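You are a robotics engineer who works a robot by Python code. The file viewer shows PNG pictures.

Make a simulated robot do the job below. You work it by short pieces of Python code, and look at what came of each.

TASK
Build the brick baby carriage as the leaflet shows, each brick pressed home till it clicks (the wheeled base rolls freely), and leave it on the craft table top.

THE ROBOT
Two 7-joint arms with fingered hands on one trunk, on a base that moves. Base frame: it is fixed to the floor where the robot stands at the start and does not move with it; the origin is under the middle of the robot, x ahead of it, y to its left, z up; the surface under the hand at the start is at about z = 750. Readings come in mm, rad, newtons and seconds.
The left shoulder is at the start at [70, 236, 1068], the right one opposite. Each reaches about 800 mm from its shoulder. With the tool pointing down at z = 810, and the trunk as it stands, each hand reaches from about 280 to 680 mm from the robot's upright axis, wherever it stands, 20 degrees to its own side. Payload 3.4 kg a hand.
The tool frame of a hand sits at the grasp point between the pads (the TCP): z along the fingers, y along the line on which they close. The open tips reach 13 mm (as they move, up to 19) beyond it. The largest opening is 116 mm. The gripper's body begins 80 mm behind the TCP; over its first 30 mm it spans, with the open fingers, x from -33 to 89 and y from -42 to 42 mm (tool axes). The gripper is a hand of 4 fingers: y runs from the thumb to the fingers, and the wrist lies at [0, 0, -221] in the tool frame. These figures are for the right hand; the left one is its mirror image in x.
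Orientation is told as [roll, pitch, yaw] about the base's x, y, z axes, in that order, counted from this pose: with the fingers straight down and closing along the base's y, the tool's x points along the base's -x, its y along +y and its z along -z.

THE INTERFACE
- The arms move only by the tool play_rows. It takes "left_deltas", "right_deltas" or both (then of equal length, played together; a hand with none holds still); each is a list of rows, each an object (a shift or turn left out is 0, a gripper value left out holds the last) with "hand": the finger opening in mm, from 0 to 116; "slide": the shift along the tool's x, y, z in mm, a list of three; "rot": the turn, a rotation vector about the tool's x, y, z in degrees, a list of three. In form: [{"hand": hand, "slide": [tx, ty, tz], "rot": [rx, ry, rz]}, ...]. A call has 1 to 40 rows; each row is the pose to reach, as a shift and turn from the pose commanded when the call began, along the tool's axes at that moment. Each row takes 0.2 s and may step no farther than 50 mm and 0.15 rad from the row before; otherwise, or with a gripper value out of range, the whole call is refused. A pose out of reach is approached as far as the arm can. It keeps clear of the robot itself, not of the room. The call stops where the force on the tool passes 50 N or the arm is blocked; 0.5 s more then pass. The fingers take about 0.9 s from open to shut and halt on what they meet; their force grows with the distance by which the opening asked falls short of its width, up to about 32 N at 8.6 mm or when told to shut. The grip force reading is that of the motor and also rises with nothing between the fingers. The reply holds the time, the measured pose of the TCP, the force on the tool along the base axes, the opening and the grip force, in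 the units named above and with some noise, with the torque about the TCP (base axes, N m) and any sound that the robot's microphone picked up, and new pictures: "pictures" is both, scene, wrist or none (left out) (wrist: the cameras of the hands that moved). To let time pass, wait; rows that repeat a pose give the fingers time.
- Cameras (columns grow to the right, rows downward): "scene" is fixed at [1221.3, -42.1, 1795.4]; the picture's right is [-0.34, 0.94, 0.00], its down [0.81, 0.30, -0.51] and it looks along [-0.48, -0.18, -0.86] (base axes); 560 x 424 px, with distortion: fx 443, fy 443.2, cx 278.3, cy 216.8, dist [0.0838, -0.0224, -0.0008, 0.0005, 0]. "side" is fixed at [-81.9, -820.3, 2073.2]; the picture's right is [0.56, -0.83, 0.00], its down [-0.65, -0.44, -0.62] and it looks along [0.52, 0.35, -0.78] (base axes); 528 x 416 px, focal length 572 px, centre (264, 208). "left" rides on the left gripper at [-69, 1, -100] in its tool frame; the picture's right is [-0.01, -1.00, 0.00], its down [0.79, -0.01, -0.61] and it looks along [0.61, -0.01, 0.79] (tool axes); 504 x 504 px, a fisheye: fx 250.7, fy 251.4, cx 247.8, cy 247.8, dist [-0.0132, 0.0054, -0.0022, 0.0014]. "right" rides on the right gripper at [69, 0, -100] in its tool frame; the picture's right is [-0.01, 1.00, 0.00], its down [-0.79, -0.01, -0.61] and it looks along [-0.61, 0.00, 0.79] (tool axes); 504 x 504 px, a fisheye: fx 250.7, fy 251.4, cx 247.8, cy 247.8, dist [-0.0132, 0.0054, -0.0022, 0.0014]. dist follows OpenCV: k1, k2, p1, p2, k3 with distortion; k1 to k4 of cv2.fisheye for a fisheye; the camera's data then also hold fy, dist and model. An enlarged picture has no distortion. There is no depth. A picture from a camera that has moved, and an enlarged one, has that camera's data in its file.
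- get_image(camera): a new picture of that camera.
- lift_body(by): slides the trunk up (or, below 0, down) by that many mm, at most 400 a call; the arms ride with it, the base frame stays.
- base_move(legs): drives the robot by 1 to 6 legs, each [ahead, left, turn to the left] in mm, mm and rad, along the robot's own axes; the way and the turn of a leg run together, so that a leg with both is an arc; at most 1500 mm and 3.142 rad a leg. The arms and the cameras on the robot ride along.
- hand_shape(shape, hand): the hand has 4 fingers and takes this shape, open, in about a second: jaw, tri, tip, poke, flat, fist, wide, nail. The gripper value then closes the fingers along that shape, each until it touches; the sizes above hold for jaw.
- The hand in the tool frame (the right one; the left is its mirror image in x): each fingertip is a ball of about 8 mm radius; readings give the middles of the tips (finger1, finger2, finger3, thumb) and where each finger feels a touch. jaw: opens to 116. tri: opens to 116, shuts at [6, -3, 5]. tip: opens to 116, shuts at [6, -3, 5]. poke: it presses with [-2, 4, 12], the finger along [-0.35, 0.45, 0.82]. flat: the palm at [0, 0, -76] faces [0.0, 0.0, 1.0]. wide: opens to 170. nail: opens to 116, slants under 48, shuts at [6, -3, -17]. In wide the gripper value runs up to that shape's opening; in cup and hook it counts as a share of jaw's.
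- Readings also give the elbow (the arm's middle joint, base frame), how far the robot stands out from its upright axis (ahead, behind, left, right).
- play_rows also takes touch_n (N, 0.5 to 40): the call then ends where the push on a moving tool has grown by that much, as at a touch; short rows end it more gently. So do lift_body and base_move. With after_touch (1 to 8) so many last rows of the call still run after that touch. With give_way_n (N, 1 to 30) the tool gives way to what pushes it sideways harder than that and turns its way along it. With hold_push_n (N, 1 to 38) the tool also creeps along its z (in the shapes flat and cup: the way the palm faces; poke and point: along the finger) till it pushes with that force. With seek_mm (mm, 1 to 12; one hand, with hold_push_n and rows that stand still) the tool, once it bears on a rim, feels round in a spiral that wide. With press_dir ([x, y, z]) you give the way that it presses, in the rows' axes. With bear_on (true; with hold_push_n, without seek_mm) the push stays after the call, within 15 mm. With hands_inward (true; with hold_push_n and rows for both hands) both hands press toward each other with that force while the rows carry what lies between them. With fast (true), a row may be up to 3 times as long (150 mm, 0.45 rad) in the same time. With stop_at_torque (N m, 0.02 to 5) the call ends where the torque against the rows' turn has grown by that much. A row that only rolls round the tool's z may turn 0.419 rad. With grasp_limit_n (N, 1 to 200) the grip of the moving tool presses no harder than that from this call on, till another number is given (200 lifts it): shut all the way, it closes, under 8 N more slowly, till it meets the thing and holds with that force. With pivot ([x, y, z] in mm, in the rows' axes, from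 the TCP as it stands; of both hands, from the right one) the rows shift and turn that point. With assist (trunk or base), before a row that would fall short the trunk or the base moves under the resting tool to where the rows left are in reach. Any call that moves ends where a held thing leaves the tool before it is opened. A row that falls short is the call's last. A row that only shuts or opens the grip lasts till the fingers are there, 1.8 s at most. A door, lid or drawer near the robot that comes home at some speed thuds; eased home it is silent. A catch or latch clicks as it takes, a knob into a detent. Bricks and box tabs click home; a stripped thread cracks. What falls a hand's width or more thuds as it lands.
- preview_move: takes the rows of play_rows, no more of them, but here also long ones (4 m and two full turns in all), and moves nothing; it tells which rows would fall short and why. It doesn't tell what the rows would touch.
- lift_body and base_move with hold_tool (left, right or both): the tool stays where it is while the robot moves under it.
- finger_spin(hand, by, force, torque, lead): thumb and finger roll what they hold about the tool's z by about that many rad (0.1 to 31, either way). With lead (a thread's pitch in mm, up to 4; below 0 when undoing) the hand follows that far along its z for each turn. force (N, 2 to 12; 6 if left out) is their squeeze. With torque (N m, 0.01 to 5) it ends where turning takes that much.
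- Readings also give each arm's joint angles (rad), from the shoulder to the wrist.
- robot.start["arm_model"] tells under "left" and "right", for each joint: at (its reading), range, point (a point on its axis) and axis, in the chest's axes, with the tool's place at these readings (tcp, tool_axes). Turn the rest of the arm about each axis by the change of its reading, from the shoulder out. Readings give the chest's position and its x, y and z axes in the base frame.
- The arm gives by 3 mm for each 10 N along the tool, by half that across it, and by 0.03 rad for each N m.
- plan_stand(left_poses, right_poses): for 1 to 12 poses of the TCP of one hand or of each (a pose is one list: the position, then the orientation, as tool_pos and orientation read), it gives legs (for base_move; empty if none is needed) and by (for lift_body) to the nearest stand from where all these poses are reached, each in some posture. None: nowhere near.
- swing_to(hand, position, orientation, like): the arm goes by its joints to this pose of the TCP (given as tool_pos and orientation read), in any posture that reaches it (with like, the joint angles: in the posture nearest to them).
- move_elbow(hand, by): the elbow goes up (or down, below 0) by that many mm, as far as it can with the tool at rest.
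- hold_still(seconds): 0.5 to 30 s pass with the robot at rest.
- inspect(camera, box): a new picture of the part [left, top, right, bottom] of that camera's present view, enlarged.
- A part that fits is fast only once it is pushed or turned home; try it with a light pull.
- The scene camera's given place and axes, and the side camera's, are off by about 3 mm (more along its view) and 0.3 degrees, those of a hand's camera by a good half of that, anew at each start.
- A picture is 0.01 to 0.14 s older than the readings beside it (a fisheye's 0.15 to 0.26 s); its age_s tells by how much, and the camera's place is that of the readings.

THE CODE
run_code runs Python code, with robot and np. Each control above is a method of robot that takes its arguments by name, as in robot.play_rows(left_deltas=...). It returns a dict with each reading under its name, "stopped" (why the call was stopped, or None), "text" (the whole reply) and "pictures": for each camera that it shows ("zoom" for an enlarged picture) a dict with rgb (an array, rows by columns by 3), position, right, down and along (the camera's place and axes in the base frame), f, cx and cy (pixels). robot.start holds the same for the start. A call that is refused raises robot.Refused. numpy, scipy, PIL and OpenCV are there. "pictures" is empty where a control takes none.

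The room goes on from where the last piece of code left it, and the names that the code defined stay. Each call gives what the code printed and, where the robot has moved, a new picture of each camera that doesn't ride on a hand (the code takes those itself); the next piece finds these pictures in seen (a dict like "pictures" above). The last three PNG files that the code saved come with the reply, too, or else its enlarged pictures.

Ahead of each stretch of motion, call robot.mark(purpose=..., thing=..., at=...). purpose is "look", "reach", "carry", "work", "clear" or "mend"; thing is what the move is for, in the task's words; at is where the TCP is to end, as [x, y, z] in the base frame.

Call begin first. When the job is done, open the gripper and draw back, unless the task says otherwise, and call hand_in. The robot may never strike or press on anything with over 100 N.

Request:
begin()

```text
The code runs in /workdir/runs/start0.
clock: 0.0
left_tool_pos: [576.4, 125.2, 1062.9]
left_orientation: [0.002, 0.001, 0.0]
left_force: [0.2, 0.4, 0.5]
left_wrist_torque: [-0.04, 0.01, -0.03]
left_gripper_width: 115.6
left_grasp_force: 0.0
left_shape: jaw
left_fingertips: [[-19.7, 66.0, 5.3], [19.0, 66.2, 5.0], [19.3, -65.6, 4.8], [-18.8, -65.8, 4.7]]
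left_joint angles: [1.866, 0.182, -1.283, 0.754, -1.616, 2.012, -0.965]
left_elbow: [331.2, 258.6, 1156.0]
right_tool_pos: [371.3, -273.3, 1005.5]
right_orientation: [0.0, 0.002, 0.0]
right_force: [-0.3, 0.4, 0.2]
right_wrist_torque: [-0.02, 0.02, 0.01]
right_gripper_width: 115.9
right_grasp_force: 0.0
right_shape: jaw
right_fingertips: [[18.8, 65.8, 4.7], [-19.2, 67.0, 4.7], [-19.3, -65.8, 4.8], [19.6, -65.5, 5.3]]
right_joint angles: [1.651, 1.192, -1.112, 2.091, -1.26, 2.011, 2.546]
right_elbow: [195.4, -480.5, 1091.8]
trunk travel left (down, up): [-575.0, 365.0]
robot x, y, heading: [0.2, -1.7, -0.001]
stands out: [671.0, 263.0, 330.0, 553.0]
chest position: [2.6, -0.3, 1069.8]
chest axes: [[1.0, 0.0, -0.0029], [0.0, 1.0, 0.0009], [0.0029, -0.0009, 1.0]]
at 0 s; pictures: scene, side
```

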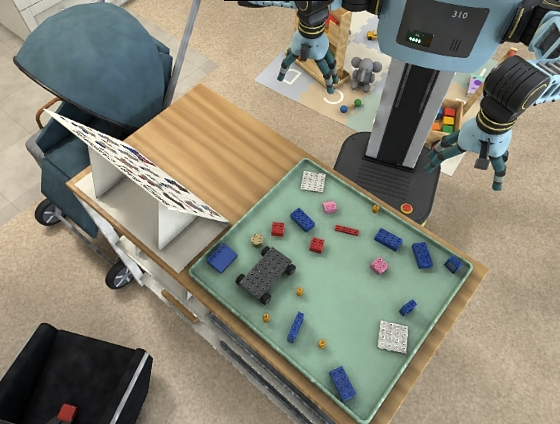

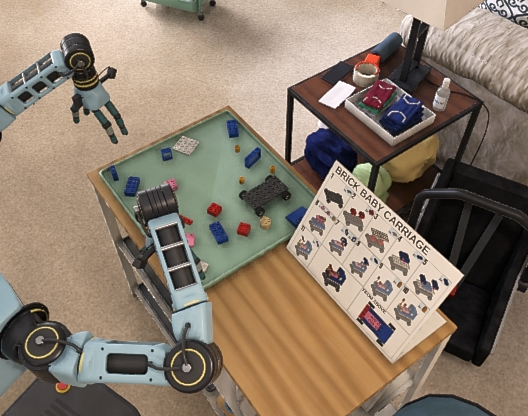

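```python
import numpy as np, cv2
from PIL import Image
print(robot.start.keys())
print(robot.start['pictures'].keys() if 'pictures' in robot.start else None)
def save(p,name):
    Image.fromarray(np.asarray(p['rgb']).astype(np.uint8)).save(name)
r=robot.inspect(camera='side',box=[280,155,470,370])
print(r['text'])
p=r['pictures']['zoom']; print(p['rgb'].shape, {k:v for k,v in p.items() if k!='rgb'})
save(p,'leaf.png')
```

```text
dict_keys(['stopped', 'text', 'clock', 'left_tool_pos', 'left_orientation', 'left_force', 'left_wrist_torque', 'left_gripper_width', 'left_grasp_force', 'left_shape', 'left_fingertips', 'left_joint angles', 'left_elbow', 'right_tool_pos', 'right_orientation', 'right_force', 'right_wrist_torque', 'right_gripper_width', 'right_grasp_force', 'right_shape', 'right_fingertips', 'right_joint angles', 'right_elbow', 'trunk travel left (down, up)', 'robot x, y, heading', 'stands out', 'chest position', 'chest axes', 'pictures', 'arm_model'])
dict_keys(['scene', 'right', 'left', 'side'])
1.93 times; it has an f, cx and cy of its own
(416, 528, 3) {'position': array([ -81.9, -820.3, 2073.2]), 'right': array([ 0.5577, -0.83  ,  0.    ]), 'down': array([-0.6509, -0.4374, -0.6205]), 'along': array([ 0.515 ,  0.346 , -0.7842]), 'f': 1105.7, 'cx': 49.2, 'cy': 102.5, 'age_s': 0.021}
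at 0 s; pictures: leaf.png
```

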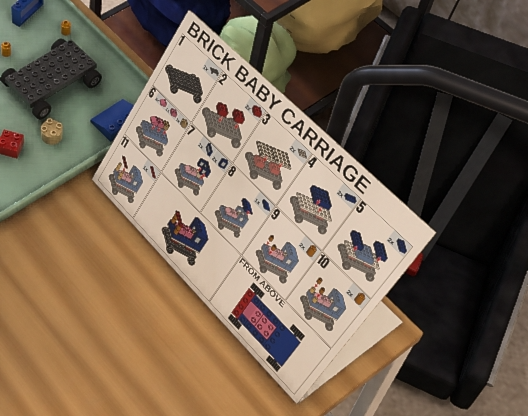

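```python
# mosaic of 6x zooms
def mosaic(cam, box, W,H, zoom=6):
    tw,th=W//zoom,H//zoom
    l,t,r,b=box
    base=robot.get_image(camera=cam)['pictures'][cam]
    out=np.zeros(((b-t)*zoom,(r-l)*zoom,3),np.float32); cnt=np.zeros(out.shape[:2],np.float32)
    f0=base['f']; 
    F=f0*zoom; CX=(base['cx']-l)*zoom; CY=(base['cy']-t)*zoom
    xs=list(range(l,r-tw,tw-8))+[r-tw]; ys=list(range(t,b-th,th-8))+[b-th]
    for y in ys:
        for x in xs:
            p=robot.inspect(camera=cam,box=[x,y,x+tw,y+th])['pictures']['zoom']
            R=np.array([p['right'],p['down'],p['along']]); R0=np.array([base['right'],base['down'],base['along']])
            K=np.array([[p['f'],0,p['cx']],[0,p['f'],p['cy']],[0,0,1]]); K0=np.array([[F,0,CX],[0,F,CY],[0,0,1]])
            Hm=K0@R0@R.T@np.linalg.inv(K)
            w=cv2.warpPerspective(p['rgb'].astype(np.float32),Hm,(out.shape[1],out.shape[0]))
            m=cv2.warpPerspective(np.ones(p['rgb'].shape[:2],np.float32),Hm,(out.shape[1],out.shape[0]))
            out+=w; cnt+=m
    img=(out/np.maximum(cnt,1e-3)[...,None]).clip(0,255).astype(np.uint8)
    return dict(rgb=img,position=base['position'],right=base['right'],down=base['down'],along=base['along'],f=F,cx=CX,cy=CY)
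M=mosaic('side',[280,155,470,370],528,416)
print(M['rgb'].shape)
save(M,'leafM.png')
```

```text
(1290, 1140, 3)
at 0 s; pictures: leafM.png
```

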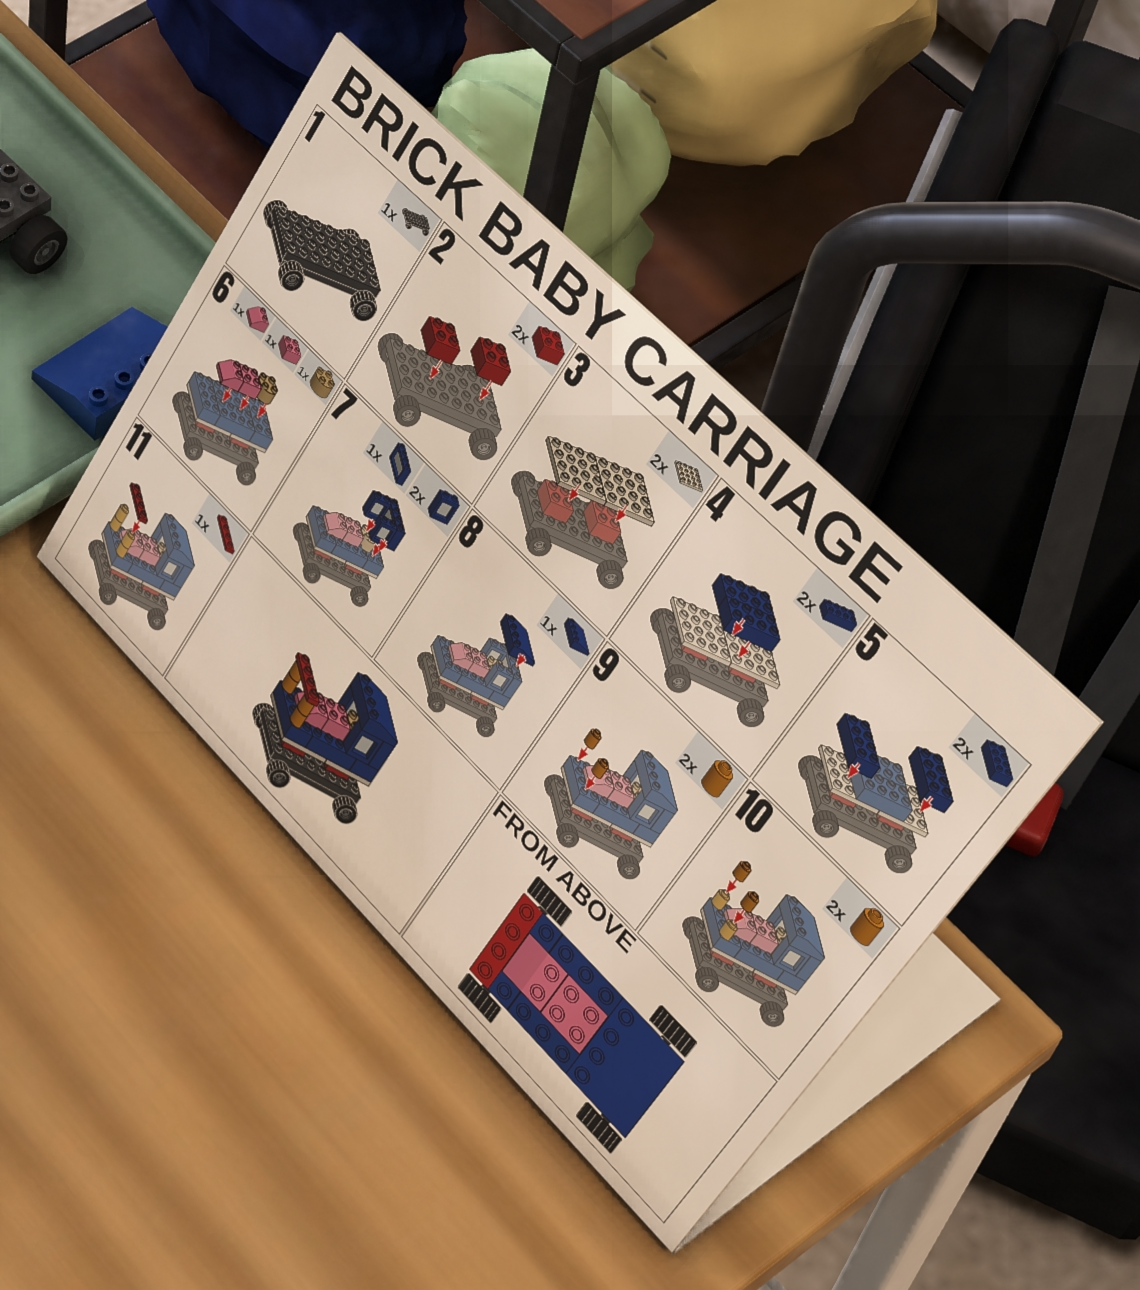

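```python
src=np.float32([[339,33],[1102,722],[677,1250],[38,555]])
Wd,Hd=3000,2100
Hm=cv2.getPerspectiveTransform(src,np.float32([[0,0],[Wd,0],[Wd,Hd],[0,Hd]]))
L=cv2.warpPerspective(M['rgb'],Hm,(Wd,Hd),flags=cv2.INTER_CUBIC)
Image.fromarray(L).resize((1500,1050),Image.LANCZOS).save('L.png')
Image.fromarray(L[260:880,60:1800]).save('L1.png')
Image.fromarray(L[260:880,1700:3000]).save('L2.png')
```

```text
at 0 s; pictures: L.png, L1.png, L2.png
```

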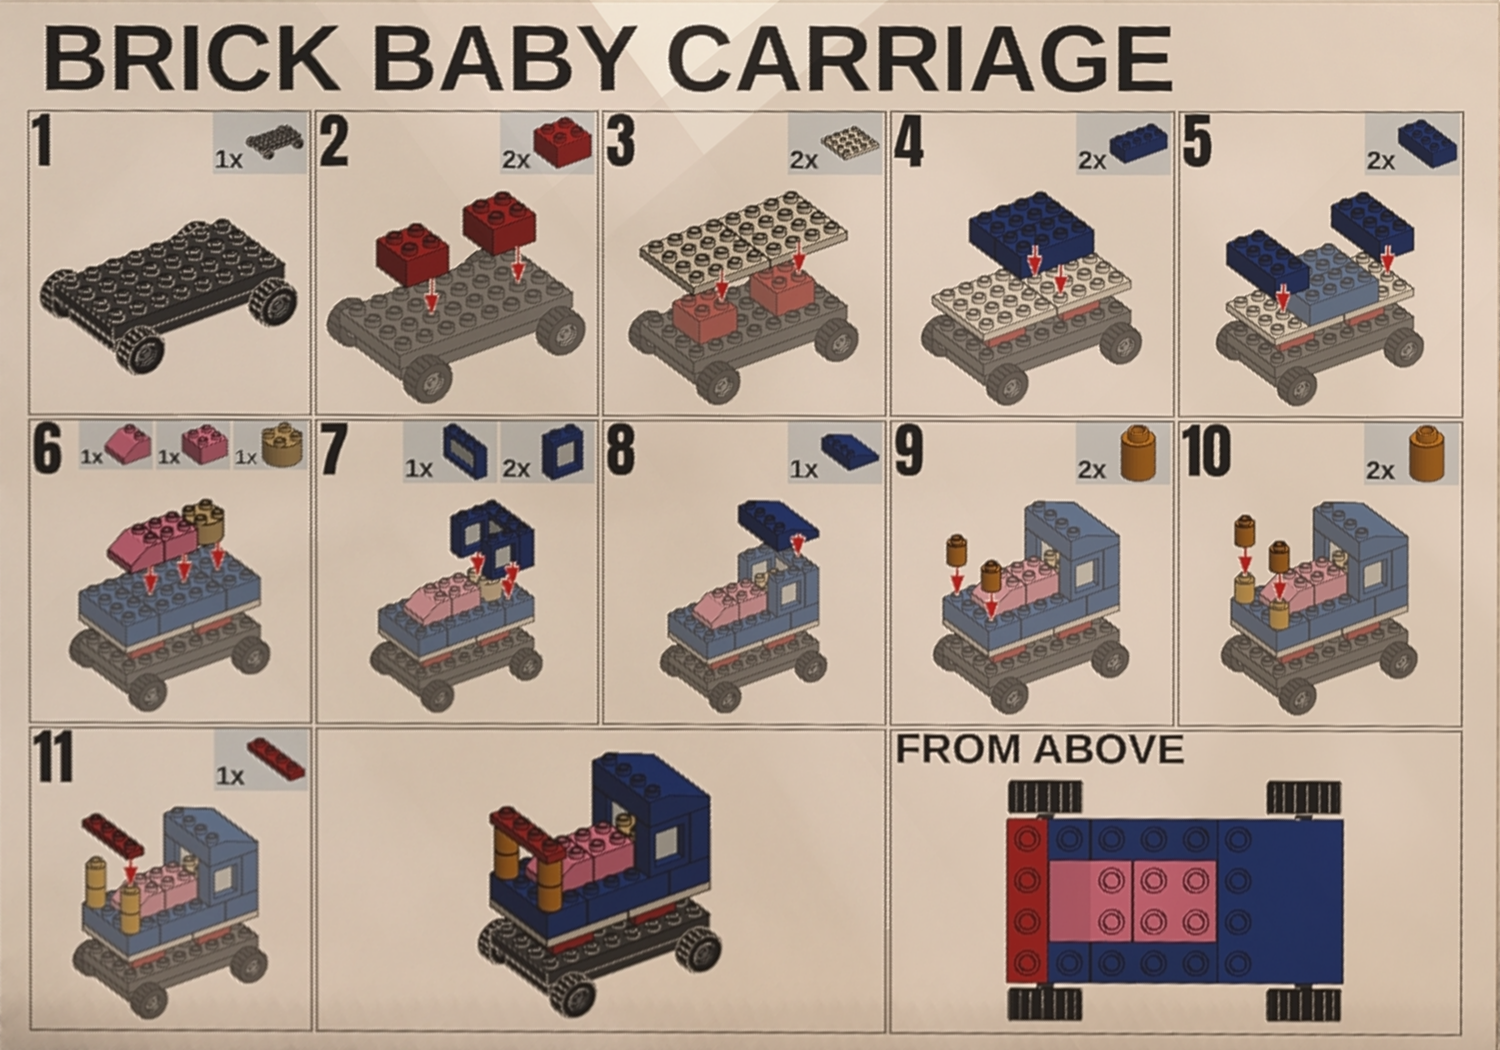

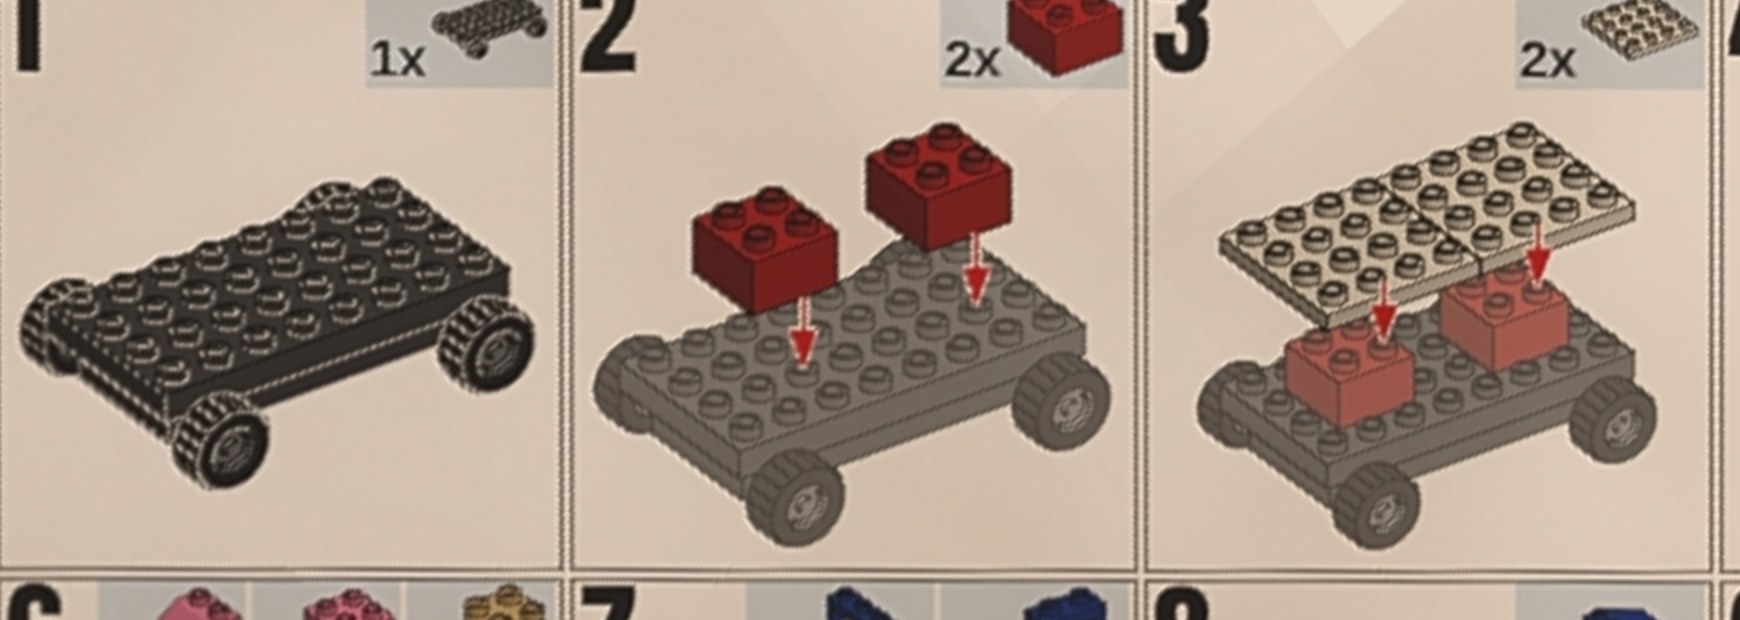

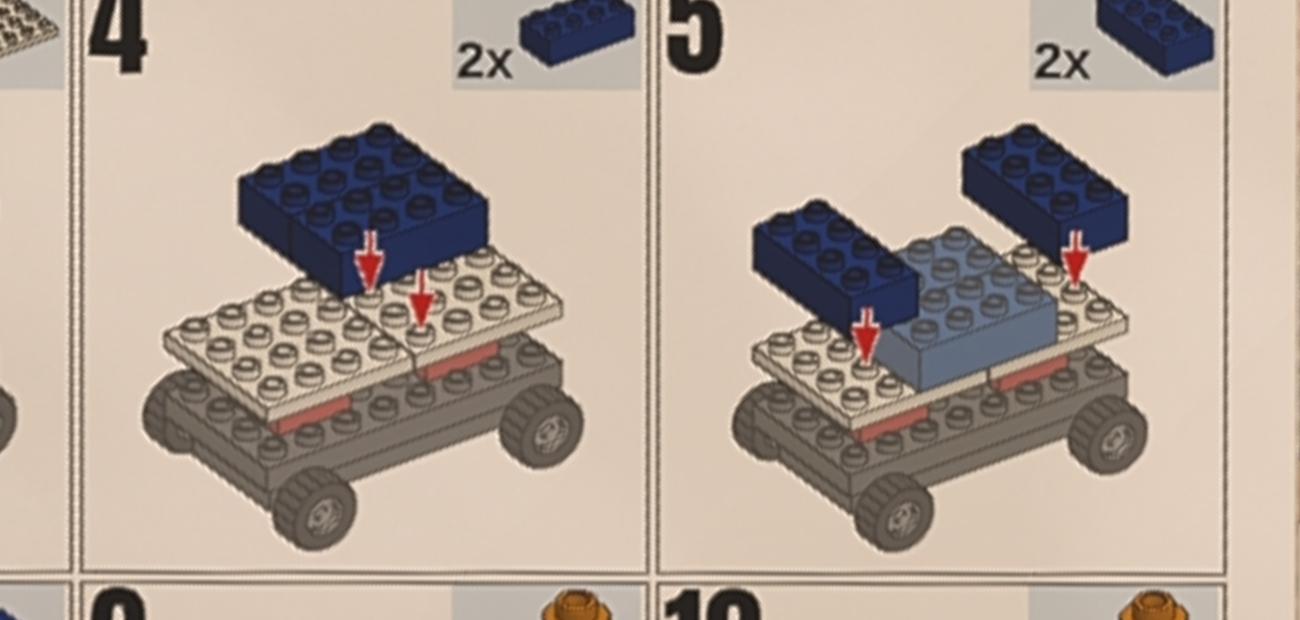

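```python
def up(a,s): return Image.fromarray(a).resize((int(a.shape[1]*s),int(a.shape[0]*s)),Image.LANCZOS)
up(L[840:1450,60:1200],1.6).save('L1.png')
up(L[840:1450,1200:2400],1.6).save('L2.png')
up(L[1450:2080,60:1600],1.2).save('L3.png')
```

```text
at 0 s; pictures: L1.png, L2.png, L3.png
```

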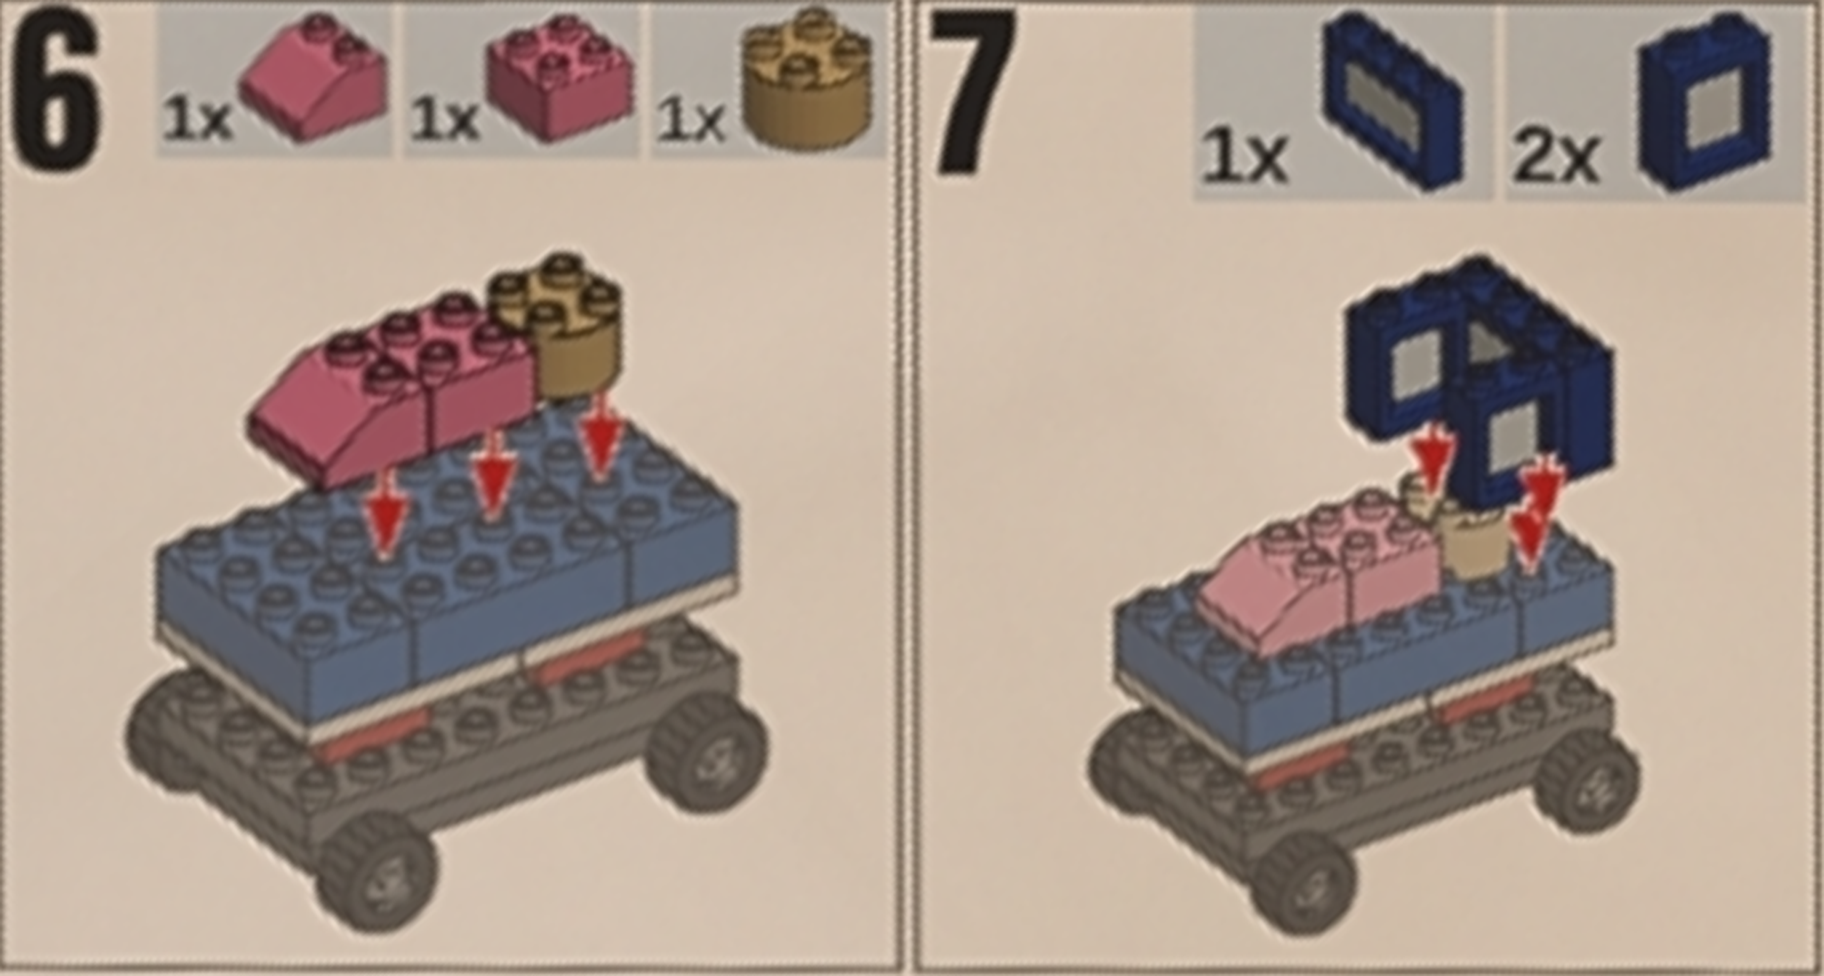

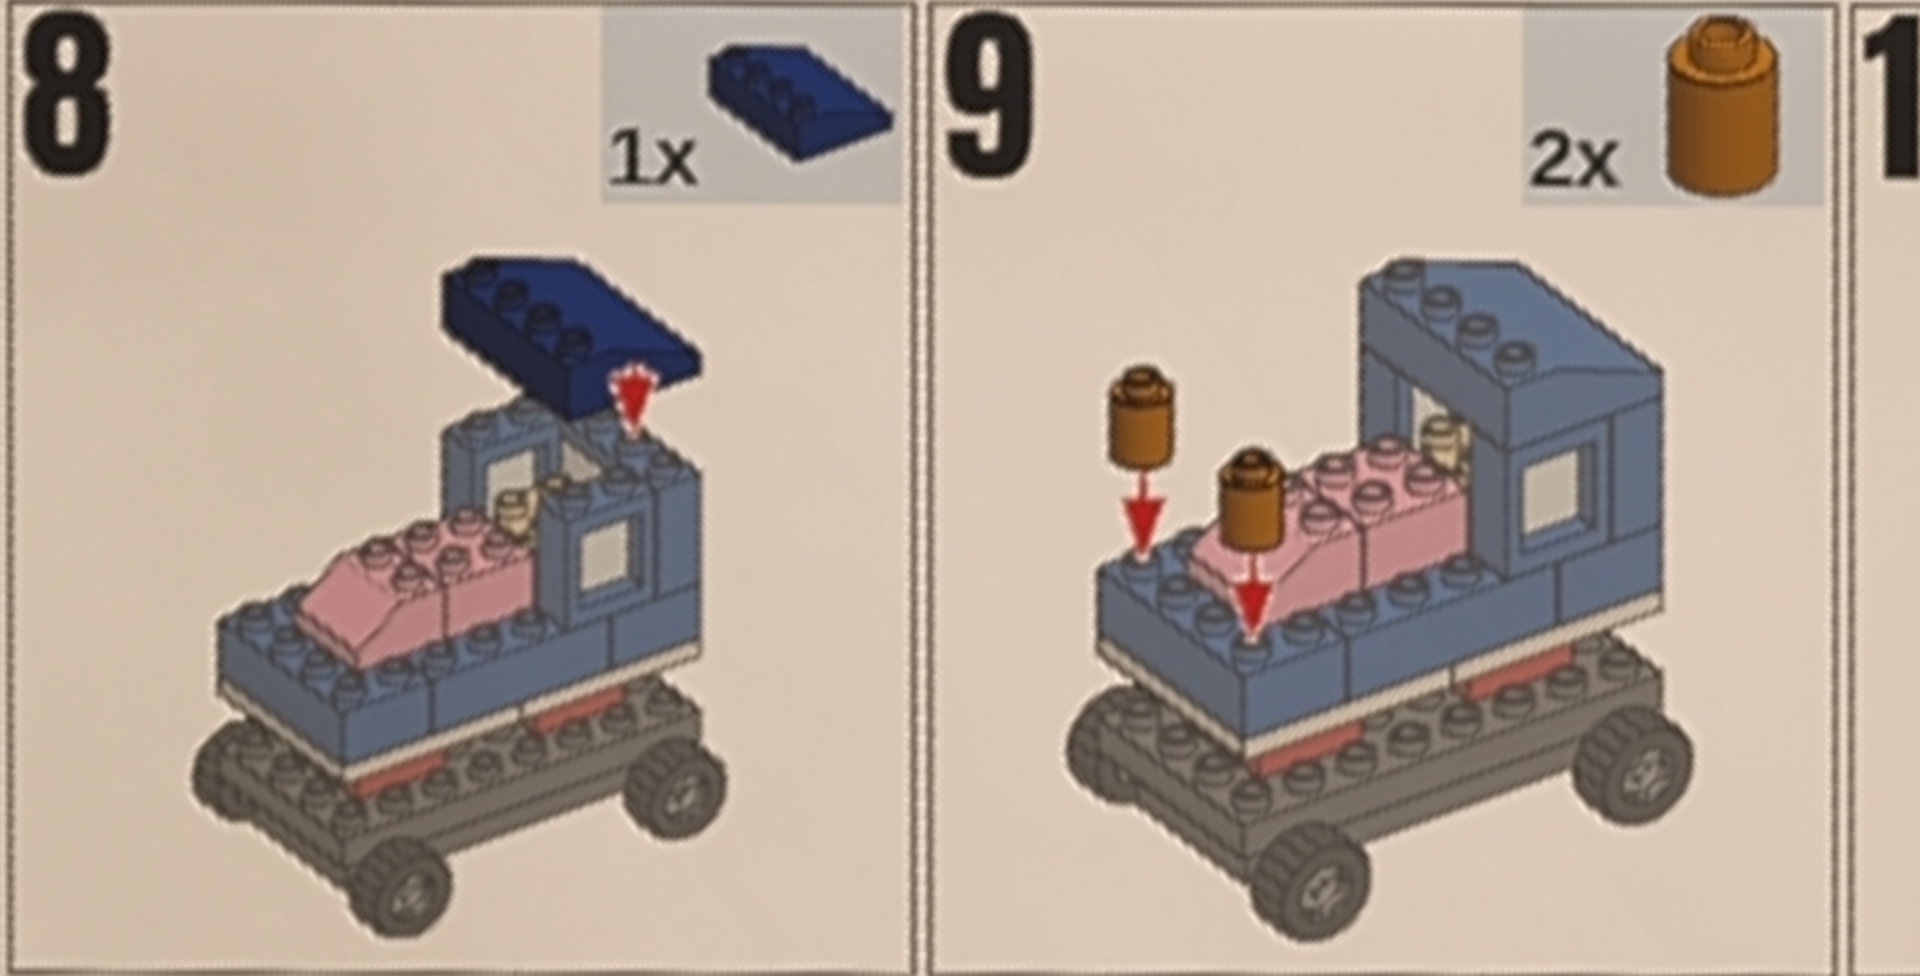

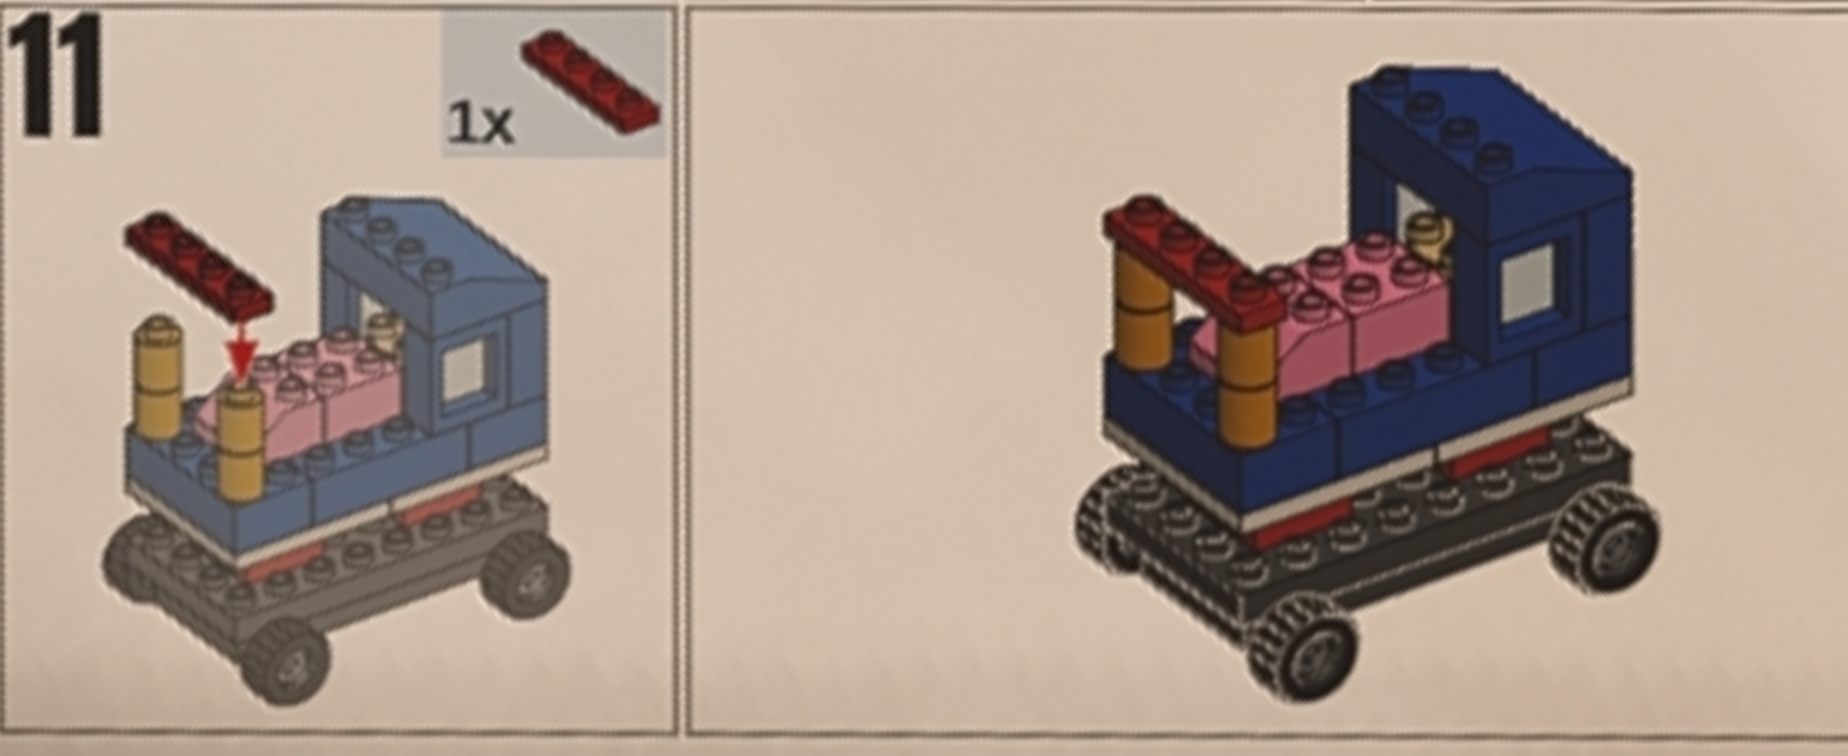

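```python
S=mosaic('scene',[185,150,485,424],560,424)
save(S,'sceneM.png')
T=mosaic('side',[90,100,315,295],528,416)
save(T,'sideM.png')
print(S['rgb'].shape,T['rgb'].shape)
for k,p in robot.start['pictures'].items(): print(k,{a:b for a,b in p.items() if a!='rgb'})
```

```text
(1644, 1800, 3) (1170, 1350, 3)
scene {'position': array([1221.3,  -42.1, 1795.4]), 'right': array([-0.3442,  0.9389,  0.    ]), 'down': array([ 0.8081,  0.2963, -0.5091]), 'along': array([-0.478 , -0.1753, -0.8607]), 'f': 443.0, 'cx': 278.3, 'cy': 216.8, 'fy': 443.2, 'dist': array([ 0.0838, -0.0224, -0.0008,  0.0005,  0.    ]), 'model': 'radial', 'age_s': 0.042}
right {'position': array([ 302.9, -271. , 1105.6]), 'right': array([0.0086, 1.    , 0.0011]), 'down': array([ 0.7952, -0.0075,  0.6063]), 'along': array([ 0.6063, -0.0043, -0.7953]), 'f': 250.7, 'cx': 247.8, 'cy': 247.8, 'fy': 251.4, 'dist': array([-0.0132,  0.0054, -0.0022,  0.0014]), 'model': 'fisheye', 'age_s': 0.233}
left {'position': array([ 644. ,  124.8, 1161.4]), 'right': array([ 1.000e-02, -9.999e-01,  1.000e-04]), 'down': array([-0.7942, -0.0078,  0.6076]), 'along': array([-0.6075, -0.0061, -0.7943]), 'f': 250.7, 'cx': 247.8, 'cy': 247.8, 'fy': 251.4, 'dist': array([-0.0132,  0.0054, -0.0022,  0.0014]), 'model': 'fisheye', 'age_s': 0.254}
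side {'position': array([ -81.9, -820.3, 2073.2]), 'right': array([ 0.5577, -0.83  ,  0.    ]), 'down': array([-0.6509, -0.4374, -0.6205]), 'along': array([ 0.515 ,  0.346 , -0.7842]), 'f': 571.5, 'cx': 264.0, 'cy': 208.0, 'age_s': 0.021}
at 0 s; pictures: sceneM.png, sideM.png
```

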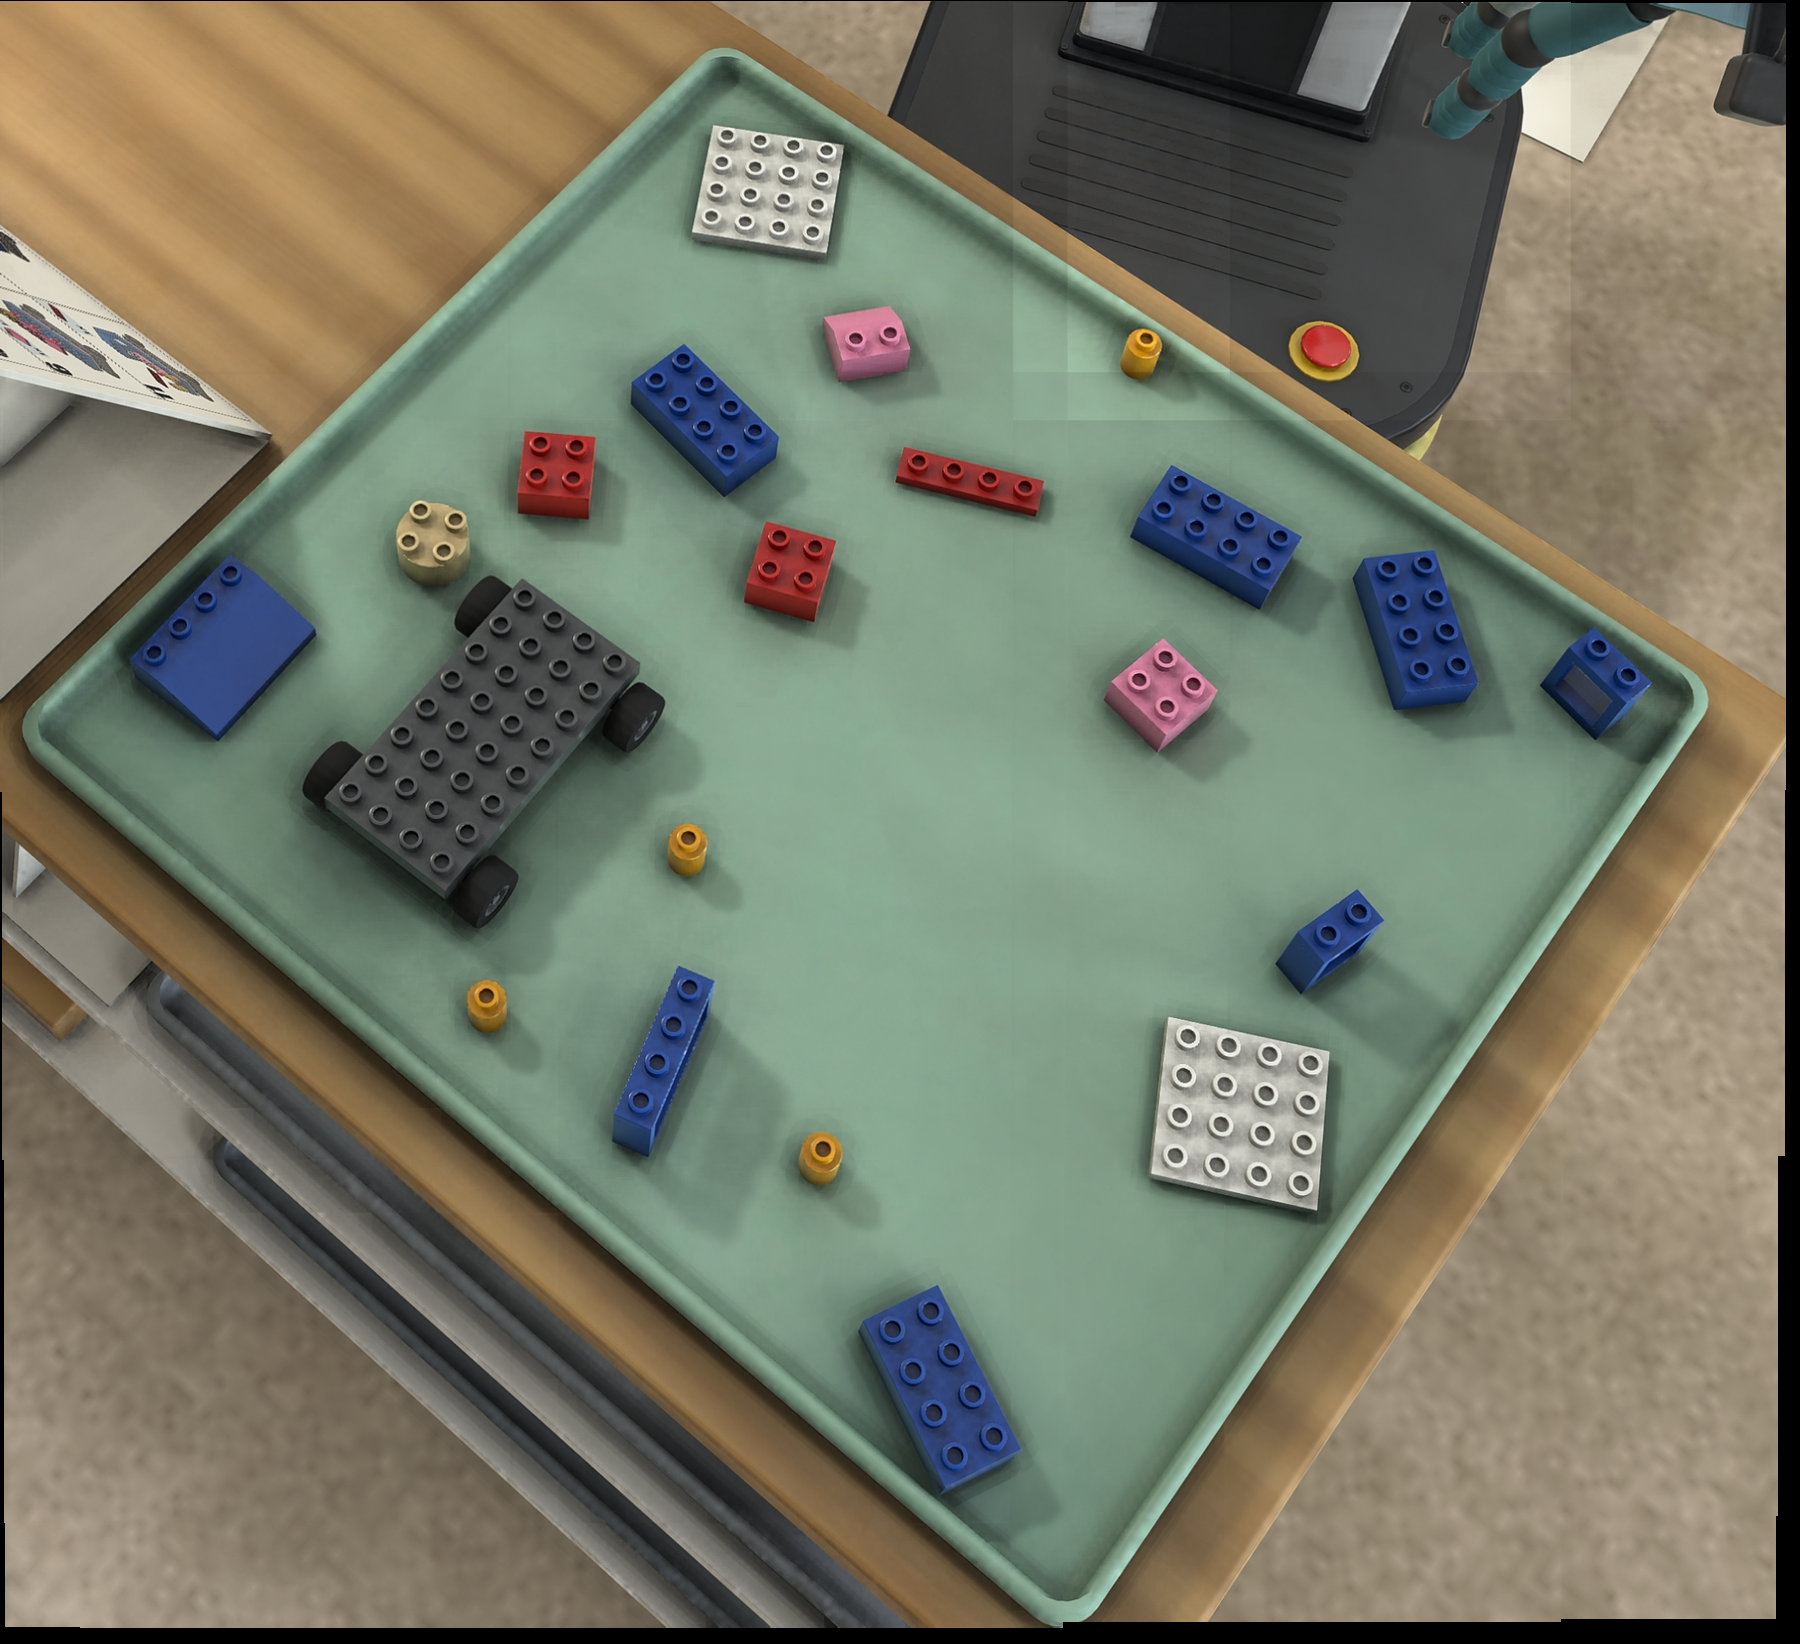

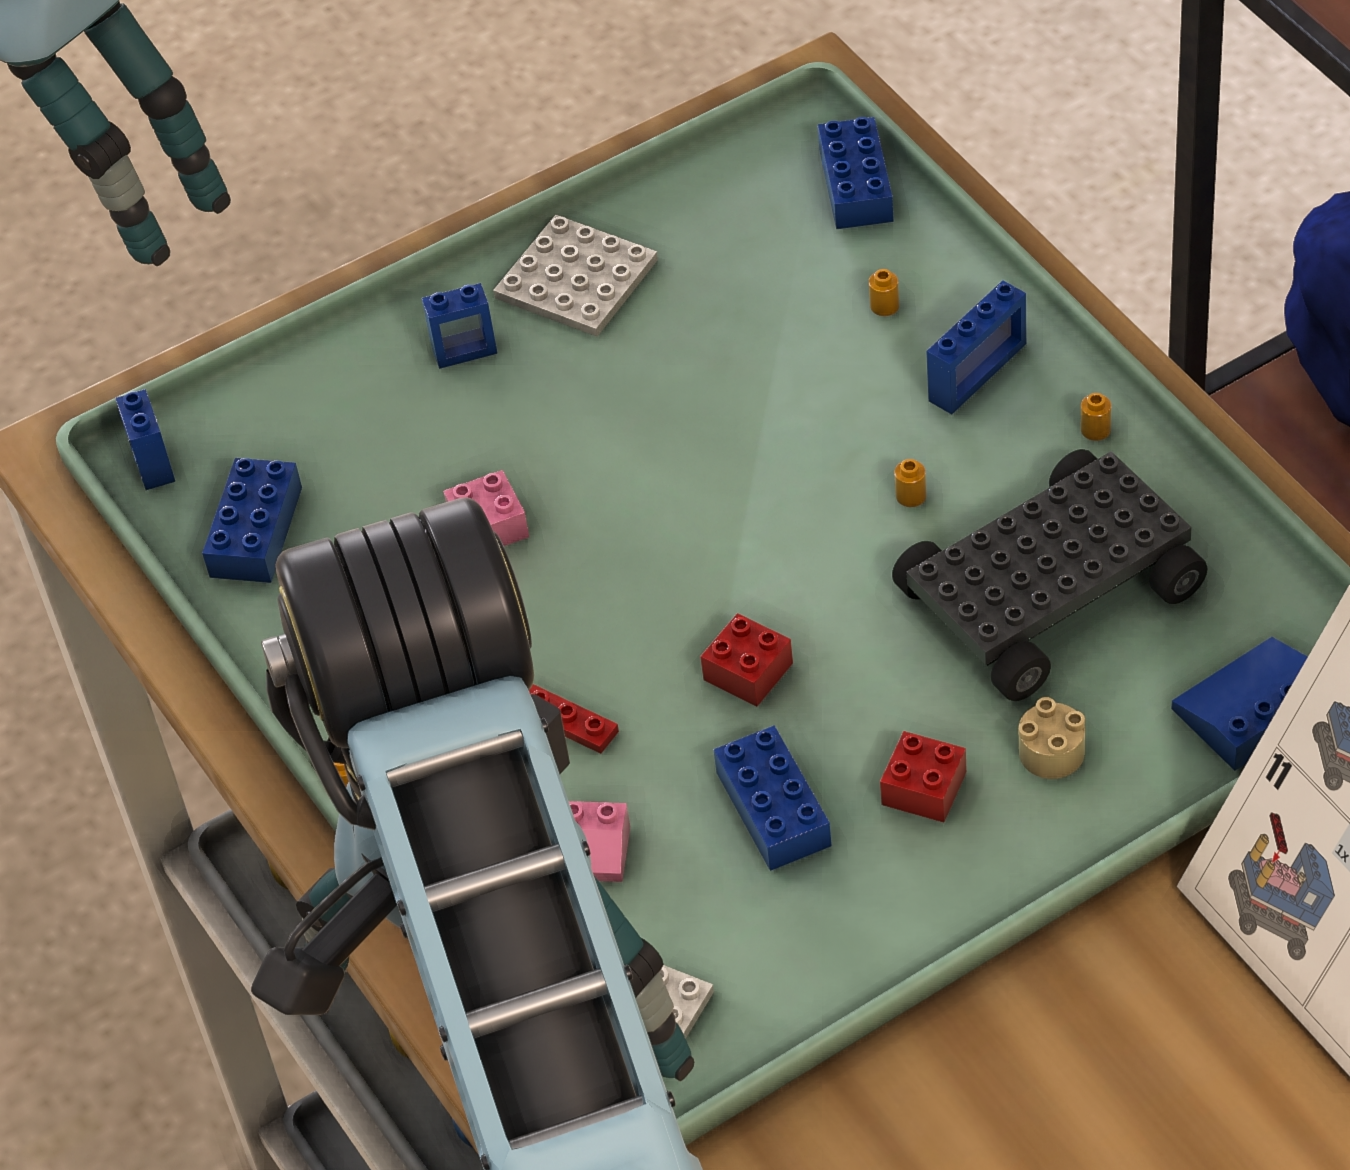

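```python
def Rcam(p): return np.array([p['right'],p['down'],p['along']],float)
def ray(p,uv):
    uv=np.asarray(uv,float).reshape(-1,2)
    fy=p.get('fy',p['f'])
    K=np.array([[p['f'],0,p['cx']],[0,fy,p['cy']],[0,0,1]])
    if p.get('model')=='fisheye':
        xy=(uv-[p['cx'],p['cy']])/[p['f'],fy]; td=np.linalg.norm(xy,axis=1); k=p['dist']; th=td.copy()
        for _ in range(10): th=td/(1+k[0]*th**2+k[1]*th**4+k[2]*th**6+k[3]*th**8)
        d=np.c_[xy/np.maximum(td,1e-9)[:,None]*np.sin(th)[:,None],np.cos(th)]
    elif p.get('model')=='radial':
        n=cv2.undistortPoints(uv.reshape(-1,1,2),K,np.array(p['dist'])).reshape(-1,2); d=np.c_[n,np.ones(len(n))]
    else:
        d=np.c_[(uv-[p['cx'],p['cy']])/[p['f'],fy],np.ones(len(uv))]
    d=d@Rcam(p); return d/np.linalg.norm(d,axis=1)[:,None]
def proj(p,X):
    X=np.asarray(X,float).reshape(-1,3); c=(X-p['position'])@Rcam(p).T
    fy=p.get('fy',p['f'])
    if p.get('model')=='fisheye':
        r=np.linalg.norm(c[:,:2],axis=1); th=np.arctan2(r,c[:,2]); k=p['dist']
        td=th*(1+k[0]*th**2+k[1]*th**4+k[2]*th**6+k[3]*th**8); xy=c[:,:2]/np.maximum(r,1e-9)[:,None]*td[:,None]
    elif p.get('model')=='radial':
        x=c[:,0]/c[:,2]; y=c[:,1]/c[:,2]; k1,k2,p1,p2,k3=p['dist']; r2=x*x+y*y; g=1+k1*r2+k2*r2**2+k3*r2**3
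        xy=np.c_[x*g+2*p1*x*y+p2*(r2+2*x*x), y*g+p1*(r2+2*y*y)+2*p2*x*y]
    else: xy=c[:,:2]/c[:,2:]
    return xy*[p['f'],fy]+[p['cx'],p['cy']]
def onz(p,uv,z):
    d=ray(p,uv); t=(z-p['position'][2])/d[:,2]; return p['position']+d*t[:,None]
def tri(obs):
    A=np.zeros((3,3)); b=np.zeros(3)
    for p,uv in obs:
        d=ray(p,uv)[0]; P=np.eye(3)-np.outer(d,d); A+=P; b+=P@p['position']
    X=np.linalg.solve(A,b)
    return X,[np.linalg.norm(np.cross(X-p['position'],ray(p,uv)[0])) for p,uv in obs]
np.set_printoptions(precision=2,suppress=True,linewidth=160)
pairs={'or1':((688,836),(909,466)),'or2':((486,994),(1096,399)),'or3':((823,1148),(883,275)),
'baseA':((524,597),(988,629)),'baseB':((615,661),(928,569)),'baseC':((441,861),(1107,462)),'baseD':((350,792),(1169,520)),
'win4a':((689,987),(946,343)),'win4b':((640,1100),(1004,289)),'wp1':((1188,1036),(590,309)),'wp2':((1301,1184),(559,222)),
'win2a':((1358,911),(439,298)),'win2b':((1328,933),(470,291))}
for k,(a,b) in pairs.items():
    X,e=tri([(S,a),(T,b)]); print(k,X,np.array(e))
for k,uv in dict(t1=(722,48),t2=(22,730),t3=(1065,1625),t4=(1708,700)).items(): print(k,onz(S,uv,765))
sc=robot.start['pictures']['scene']
for uv in [(200,83),(66,183),(490,268),(228,222),(42,108)]: print(uv,onz(sc,uv,750))
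l=robot.get_image(camera='left')['pictures']['left']; r=robot.get_image(camera='right')['pictures']['right']
up(np.hstack([l['rgb'],r['rgb']]),1.6).save('hands.png')
print(robot.start['arm_model'])
```

```text
or1 [ 829.36 -128.46  776.7 ] [1.87 1.87]
or2 [ 919.39 -181.81  777.59] [1.84 1.84]
or3 [931.17 -39.53 776.65] [1.84 1.84]
baseA [ 756.87 -226.6   789.12] [1.82 1.82]
baseB [ 771.52 -180.9   788.76] [1.63 1.63]
baseC [ 877.99 -216.05  789.52] [2.33 2.33]
baseD [ 863.34 -261.72  789.17] [1.99 1.99]
win4a [ 894.96 -106.3   795.78] [2.2 2.2]
win4b [ 943.  -109.5  796.1] [2.28 2.28]
wp1 [835.22  82.93 762.44] [1.79 1.79]
wp2 [876.93 137.35 762.37] [1.99 1.99]
win2a [775.18 130.28 794.69] [1.83 1.83]
win2b [788.18 120.82 794.36] [1.5 1.5]
t1 [[ 433.66 -246.5   765.  ]]
t2 [[ 877.44 -408.61  765.  ]]
t3 [[1060.19   89.26  765.  ]]
t4 [[619.99 253.82 765.  ]]
(200, 83) [[ 248.74 -673.83  750.  ]]
(66, 183) [[ 743.13 -855.09  750.  ]]
(490, 268) [[598.01 297.91 750.  ]]
(228, 222) [[ 703.26 -377.83  750.  ]]
(42, 108) [[  524.99 -1081.94   750.  ]]
{'left': {'at': [1.86523, 0.18134, -1.28194, 0.75451, -1.61687, 2.01184, -0.96482], 'range': [[-1.15192, 2.96706], [-0.40143, 2.56563], [-2.56563, 2.56563], [0.03491, 2.51327], [-2.86234, 2.86234], [-2.00713, 2.00713], [-3.00197, 3.00197]], 'point': [[66.9, 170.1, 0.1], [66.9, 237.0, 0.1], [144.1, 251.9, 23.7], [326.4, 259.4, 88.1], [415.2, 232.8, 128.9], [568.2, 126.7, 218.0], [568.5, 126.6, 163.0]], 'axis': [[0.0, -1.0, 0.0009], [-0.2929, 0.0009, 0.9561], [-0.9404, -0.1807, -0.288], [0.3299, -0.2809, -0.9012], [-0.7413, 0.514, -0.4316], [0.5687, 0.8226, 0.0029], [-0.0059, 0.0006, 1.0]], 'slides': [False, False, False, False, False, False, False], 'tcp': [569.5, 126.5, -3.4], 'tool_axes': [[-1.0, -0.0011, -0.0059], [-0.0011, 1.0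, -0.0006], [0.0059, -0.0006, -1.0]]}, 'right': {'at': [1.65021, 1.19223, -1.1116, 2.09056, -1.26065, 2.01027, 2.54556], 'range': [[-1.15192, 2.96706], [-0.40143, 2.56563], [-2.56563, 2.56563], [0.03491, 2.51327], [-2.86234, 2.86234], [-2.00713, 2.00713], [-3.00197, 3.00197]], 'point': [[66.9, -168.2, 0.4], [66.9, -235.1, 0.5], [97.1, -311.4, 3.1], [190.4, -479.7, 23.7], [260.0, -425.4, 73.2], [364.4, -270.7, 161.3], [364.7, -270.7, 106.3]], 'axis': [[0.0, -1.0, 0.0009], [0.0823, -0.0009, -0.9966], [0.3683, -0.9292, 0.0312], [-0.4842, -0.163, 0.8596], [0.5059, 0.7494, 0.4271], [-0.8276, 0.5613, -0.0046], [0.0049, -0.0011, -1.0]], 'slides': [False, False, False, False, False, False, False], 'tcp': [365.5, -270.9, -60.1], 'tool_axes': [[-1.0, -0.0001, -0.0049], [-0.0001, 1.0, -0.0011], [0.0049, -0.0011, -1.0]]}}
at 0 s; pictures: hands.png
```

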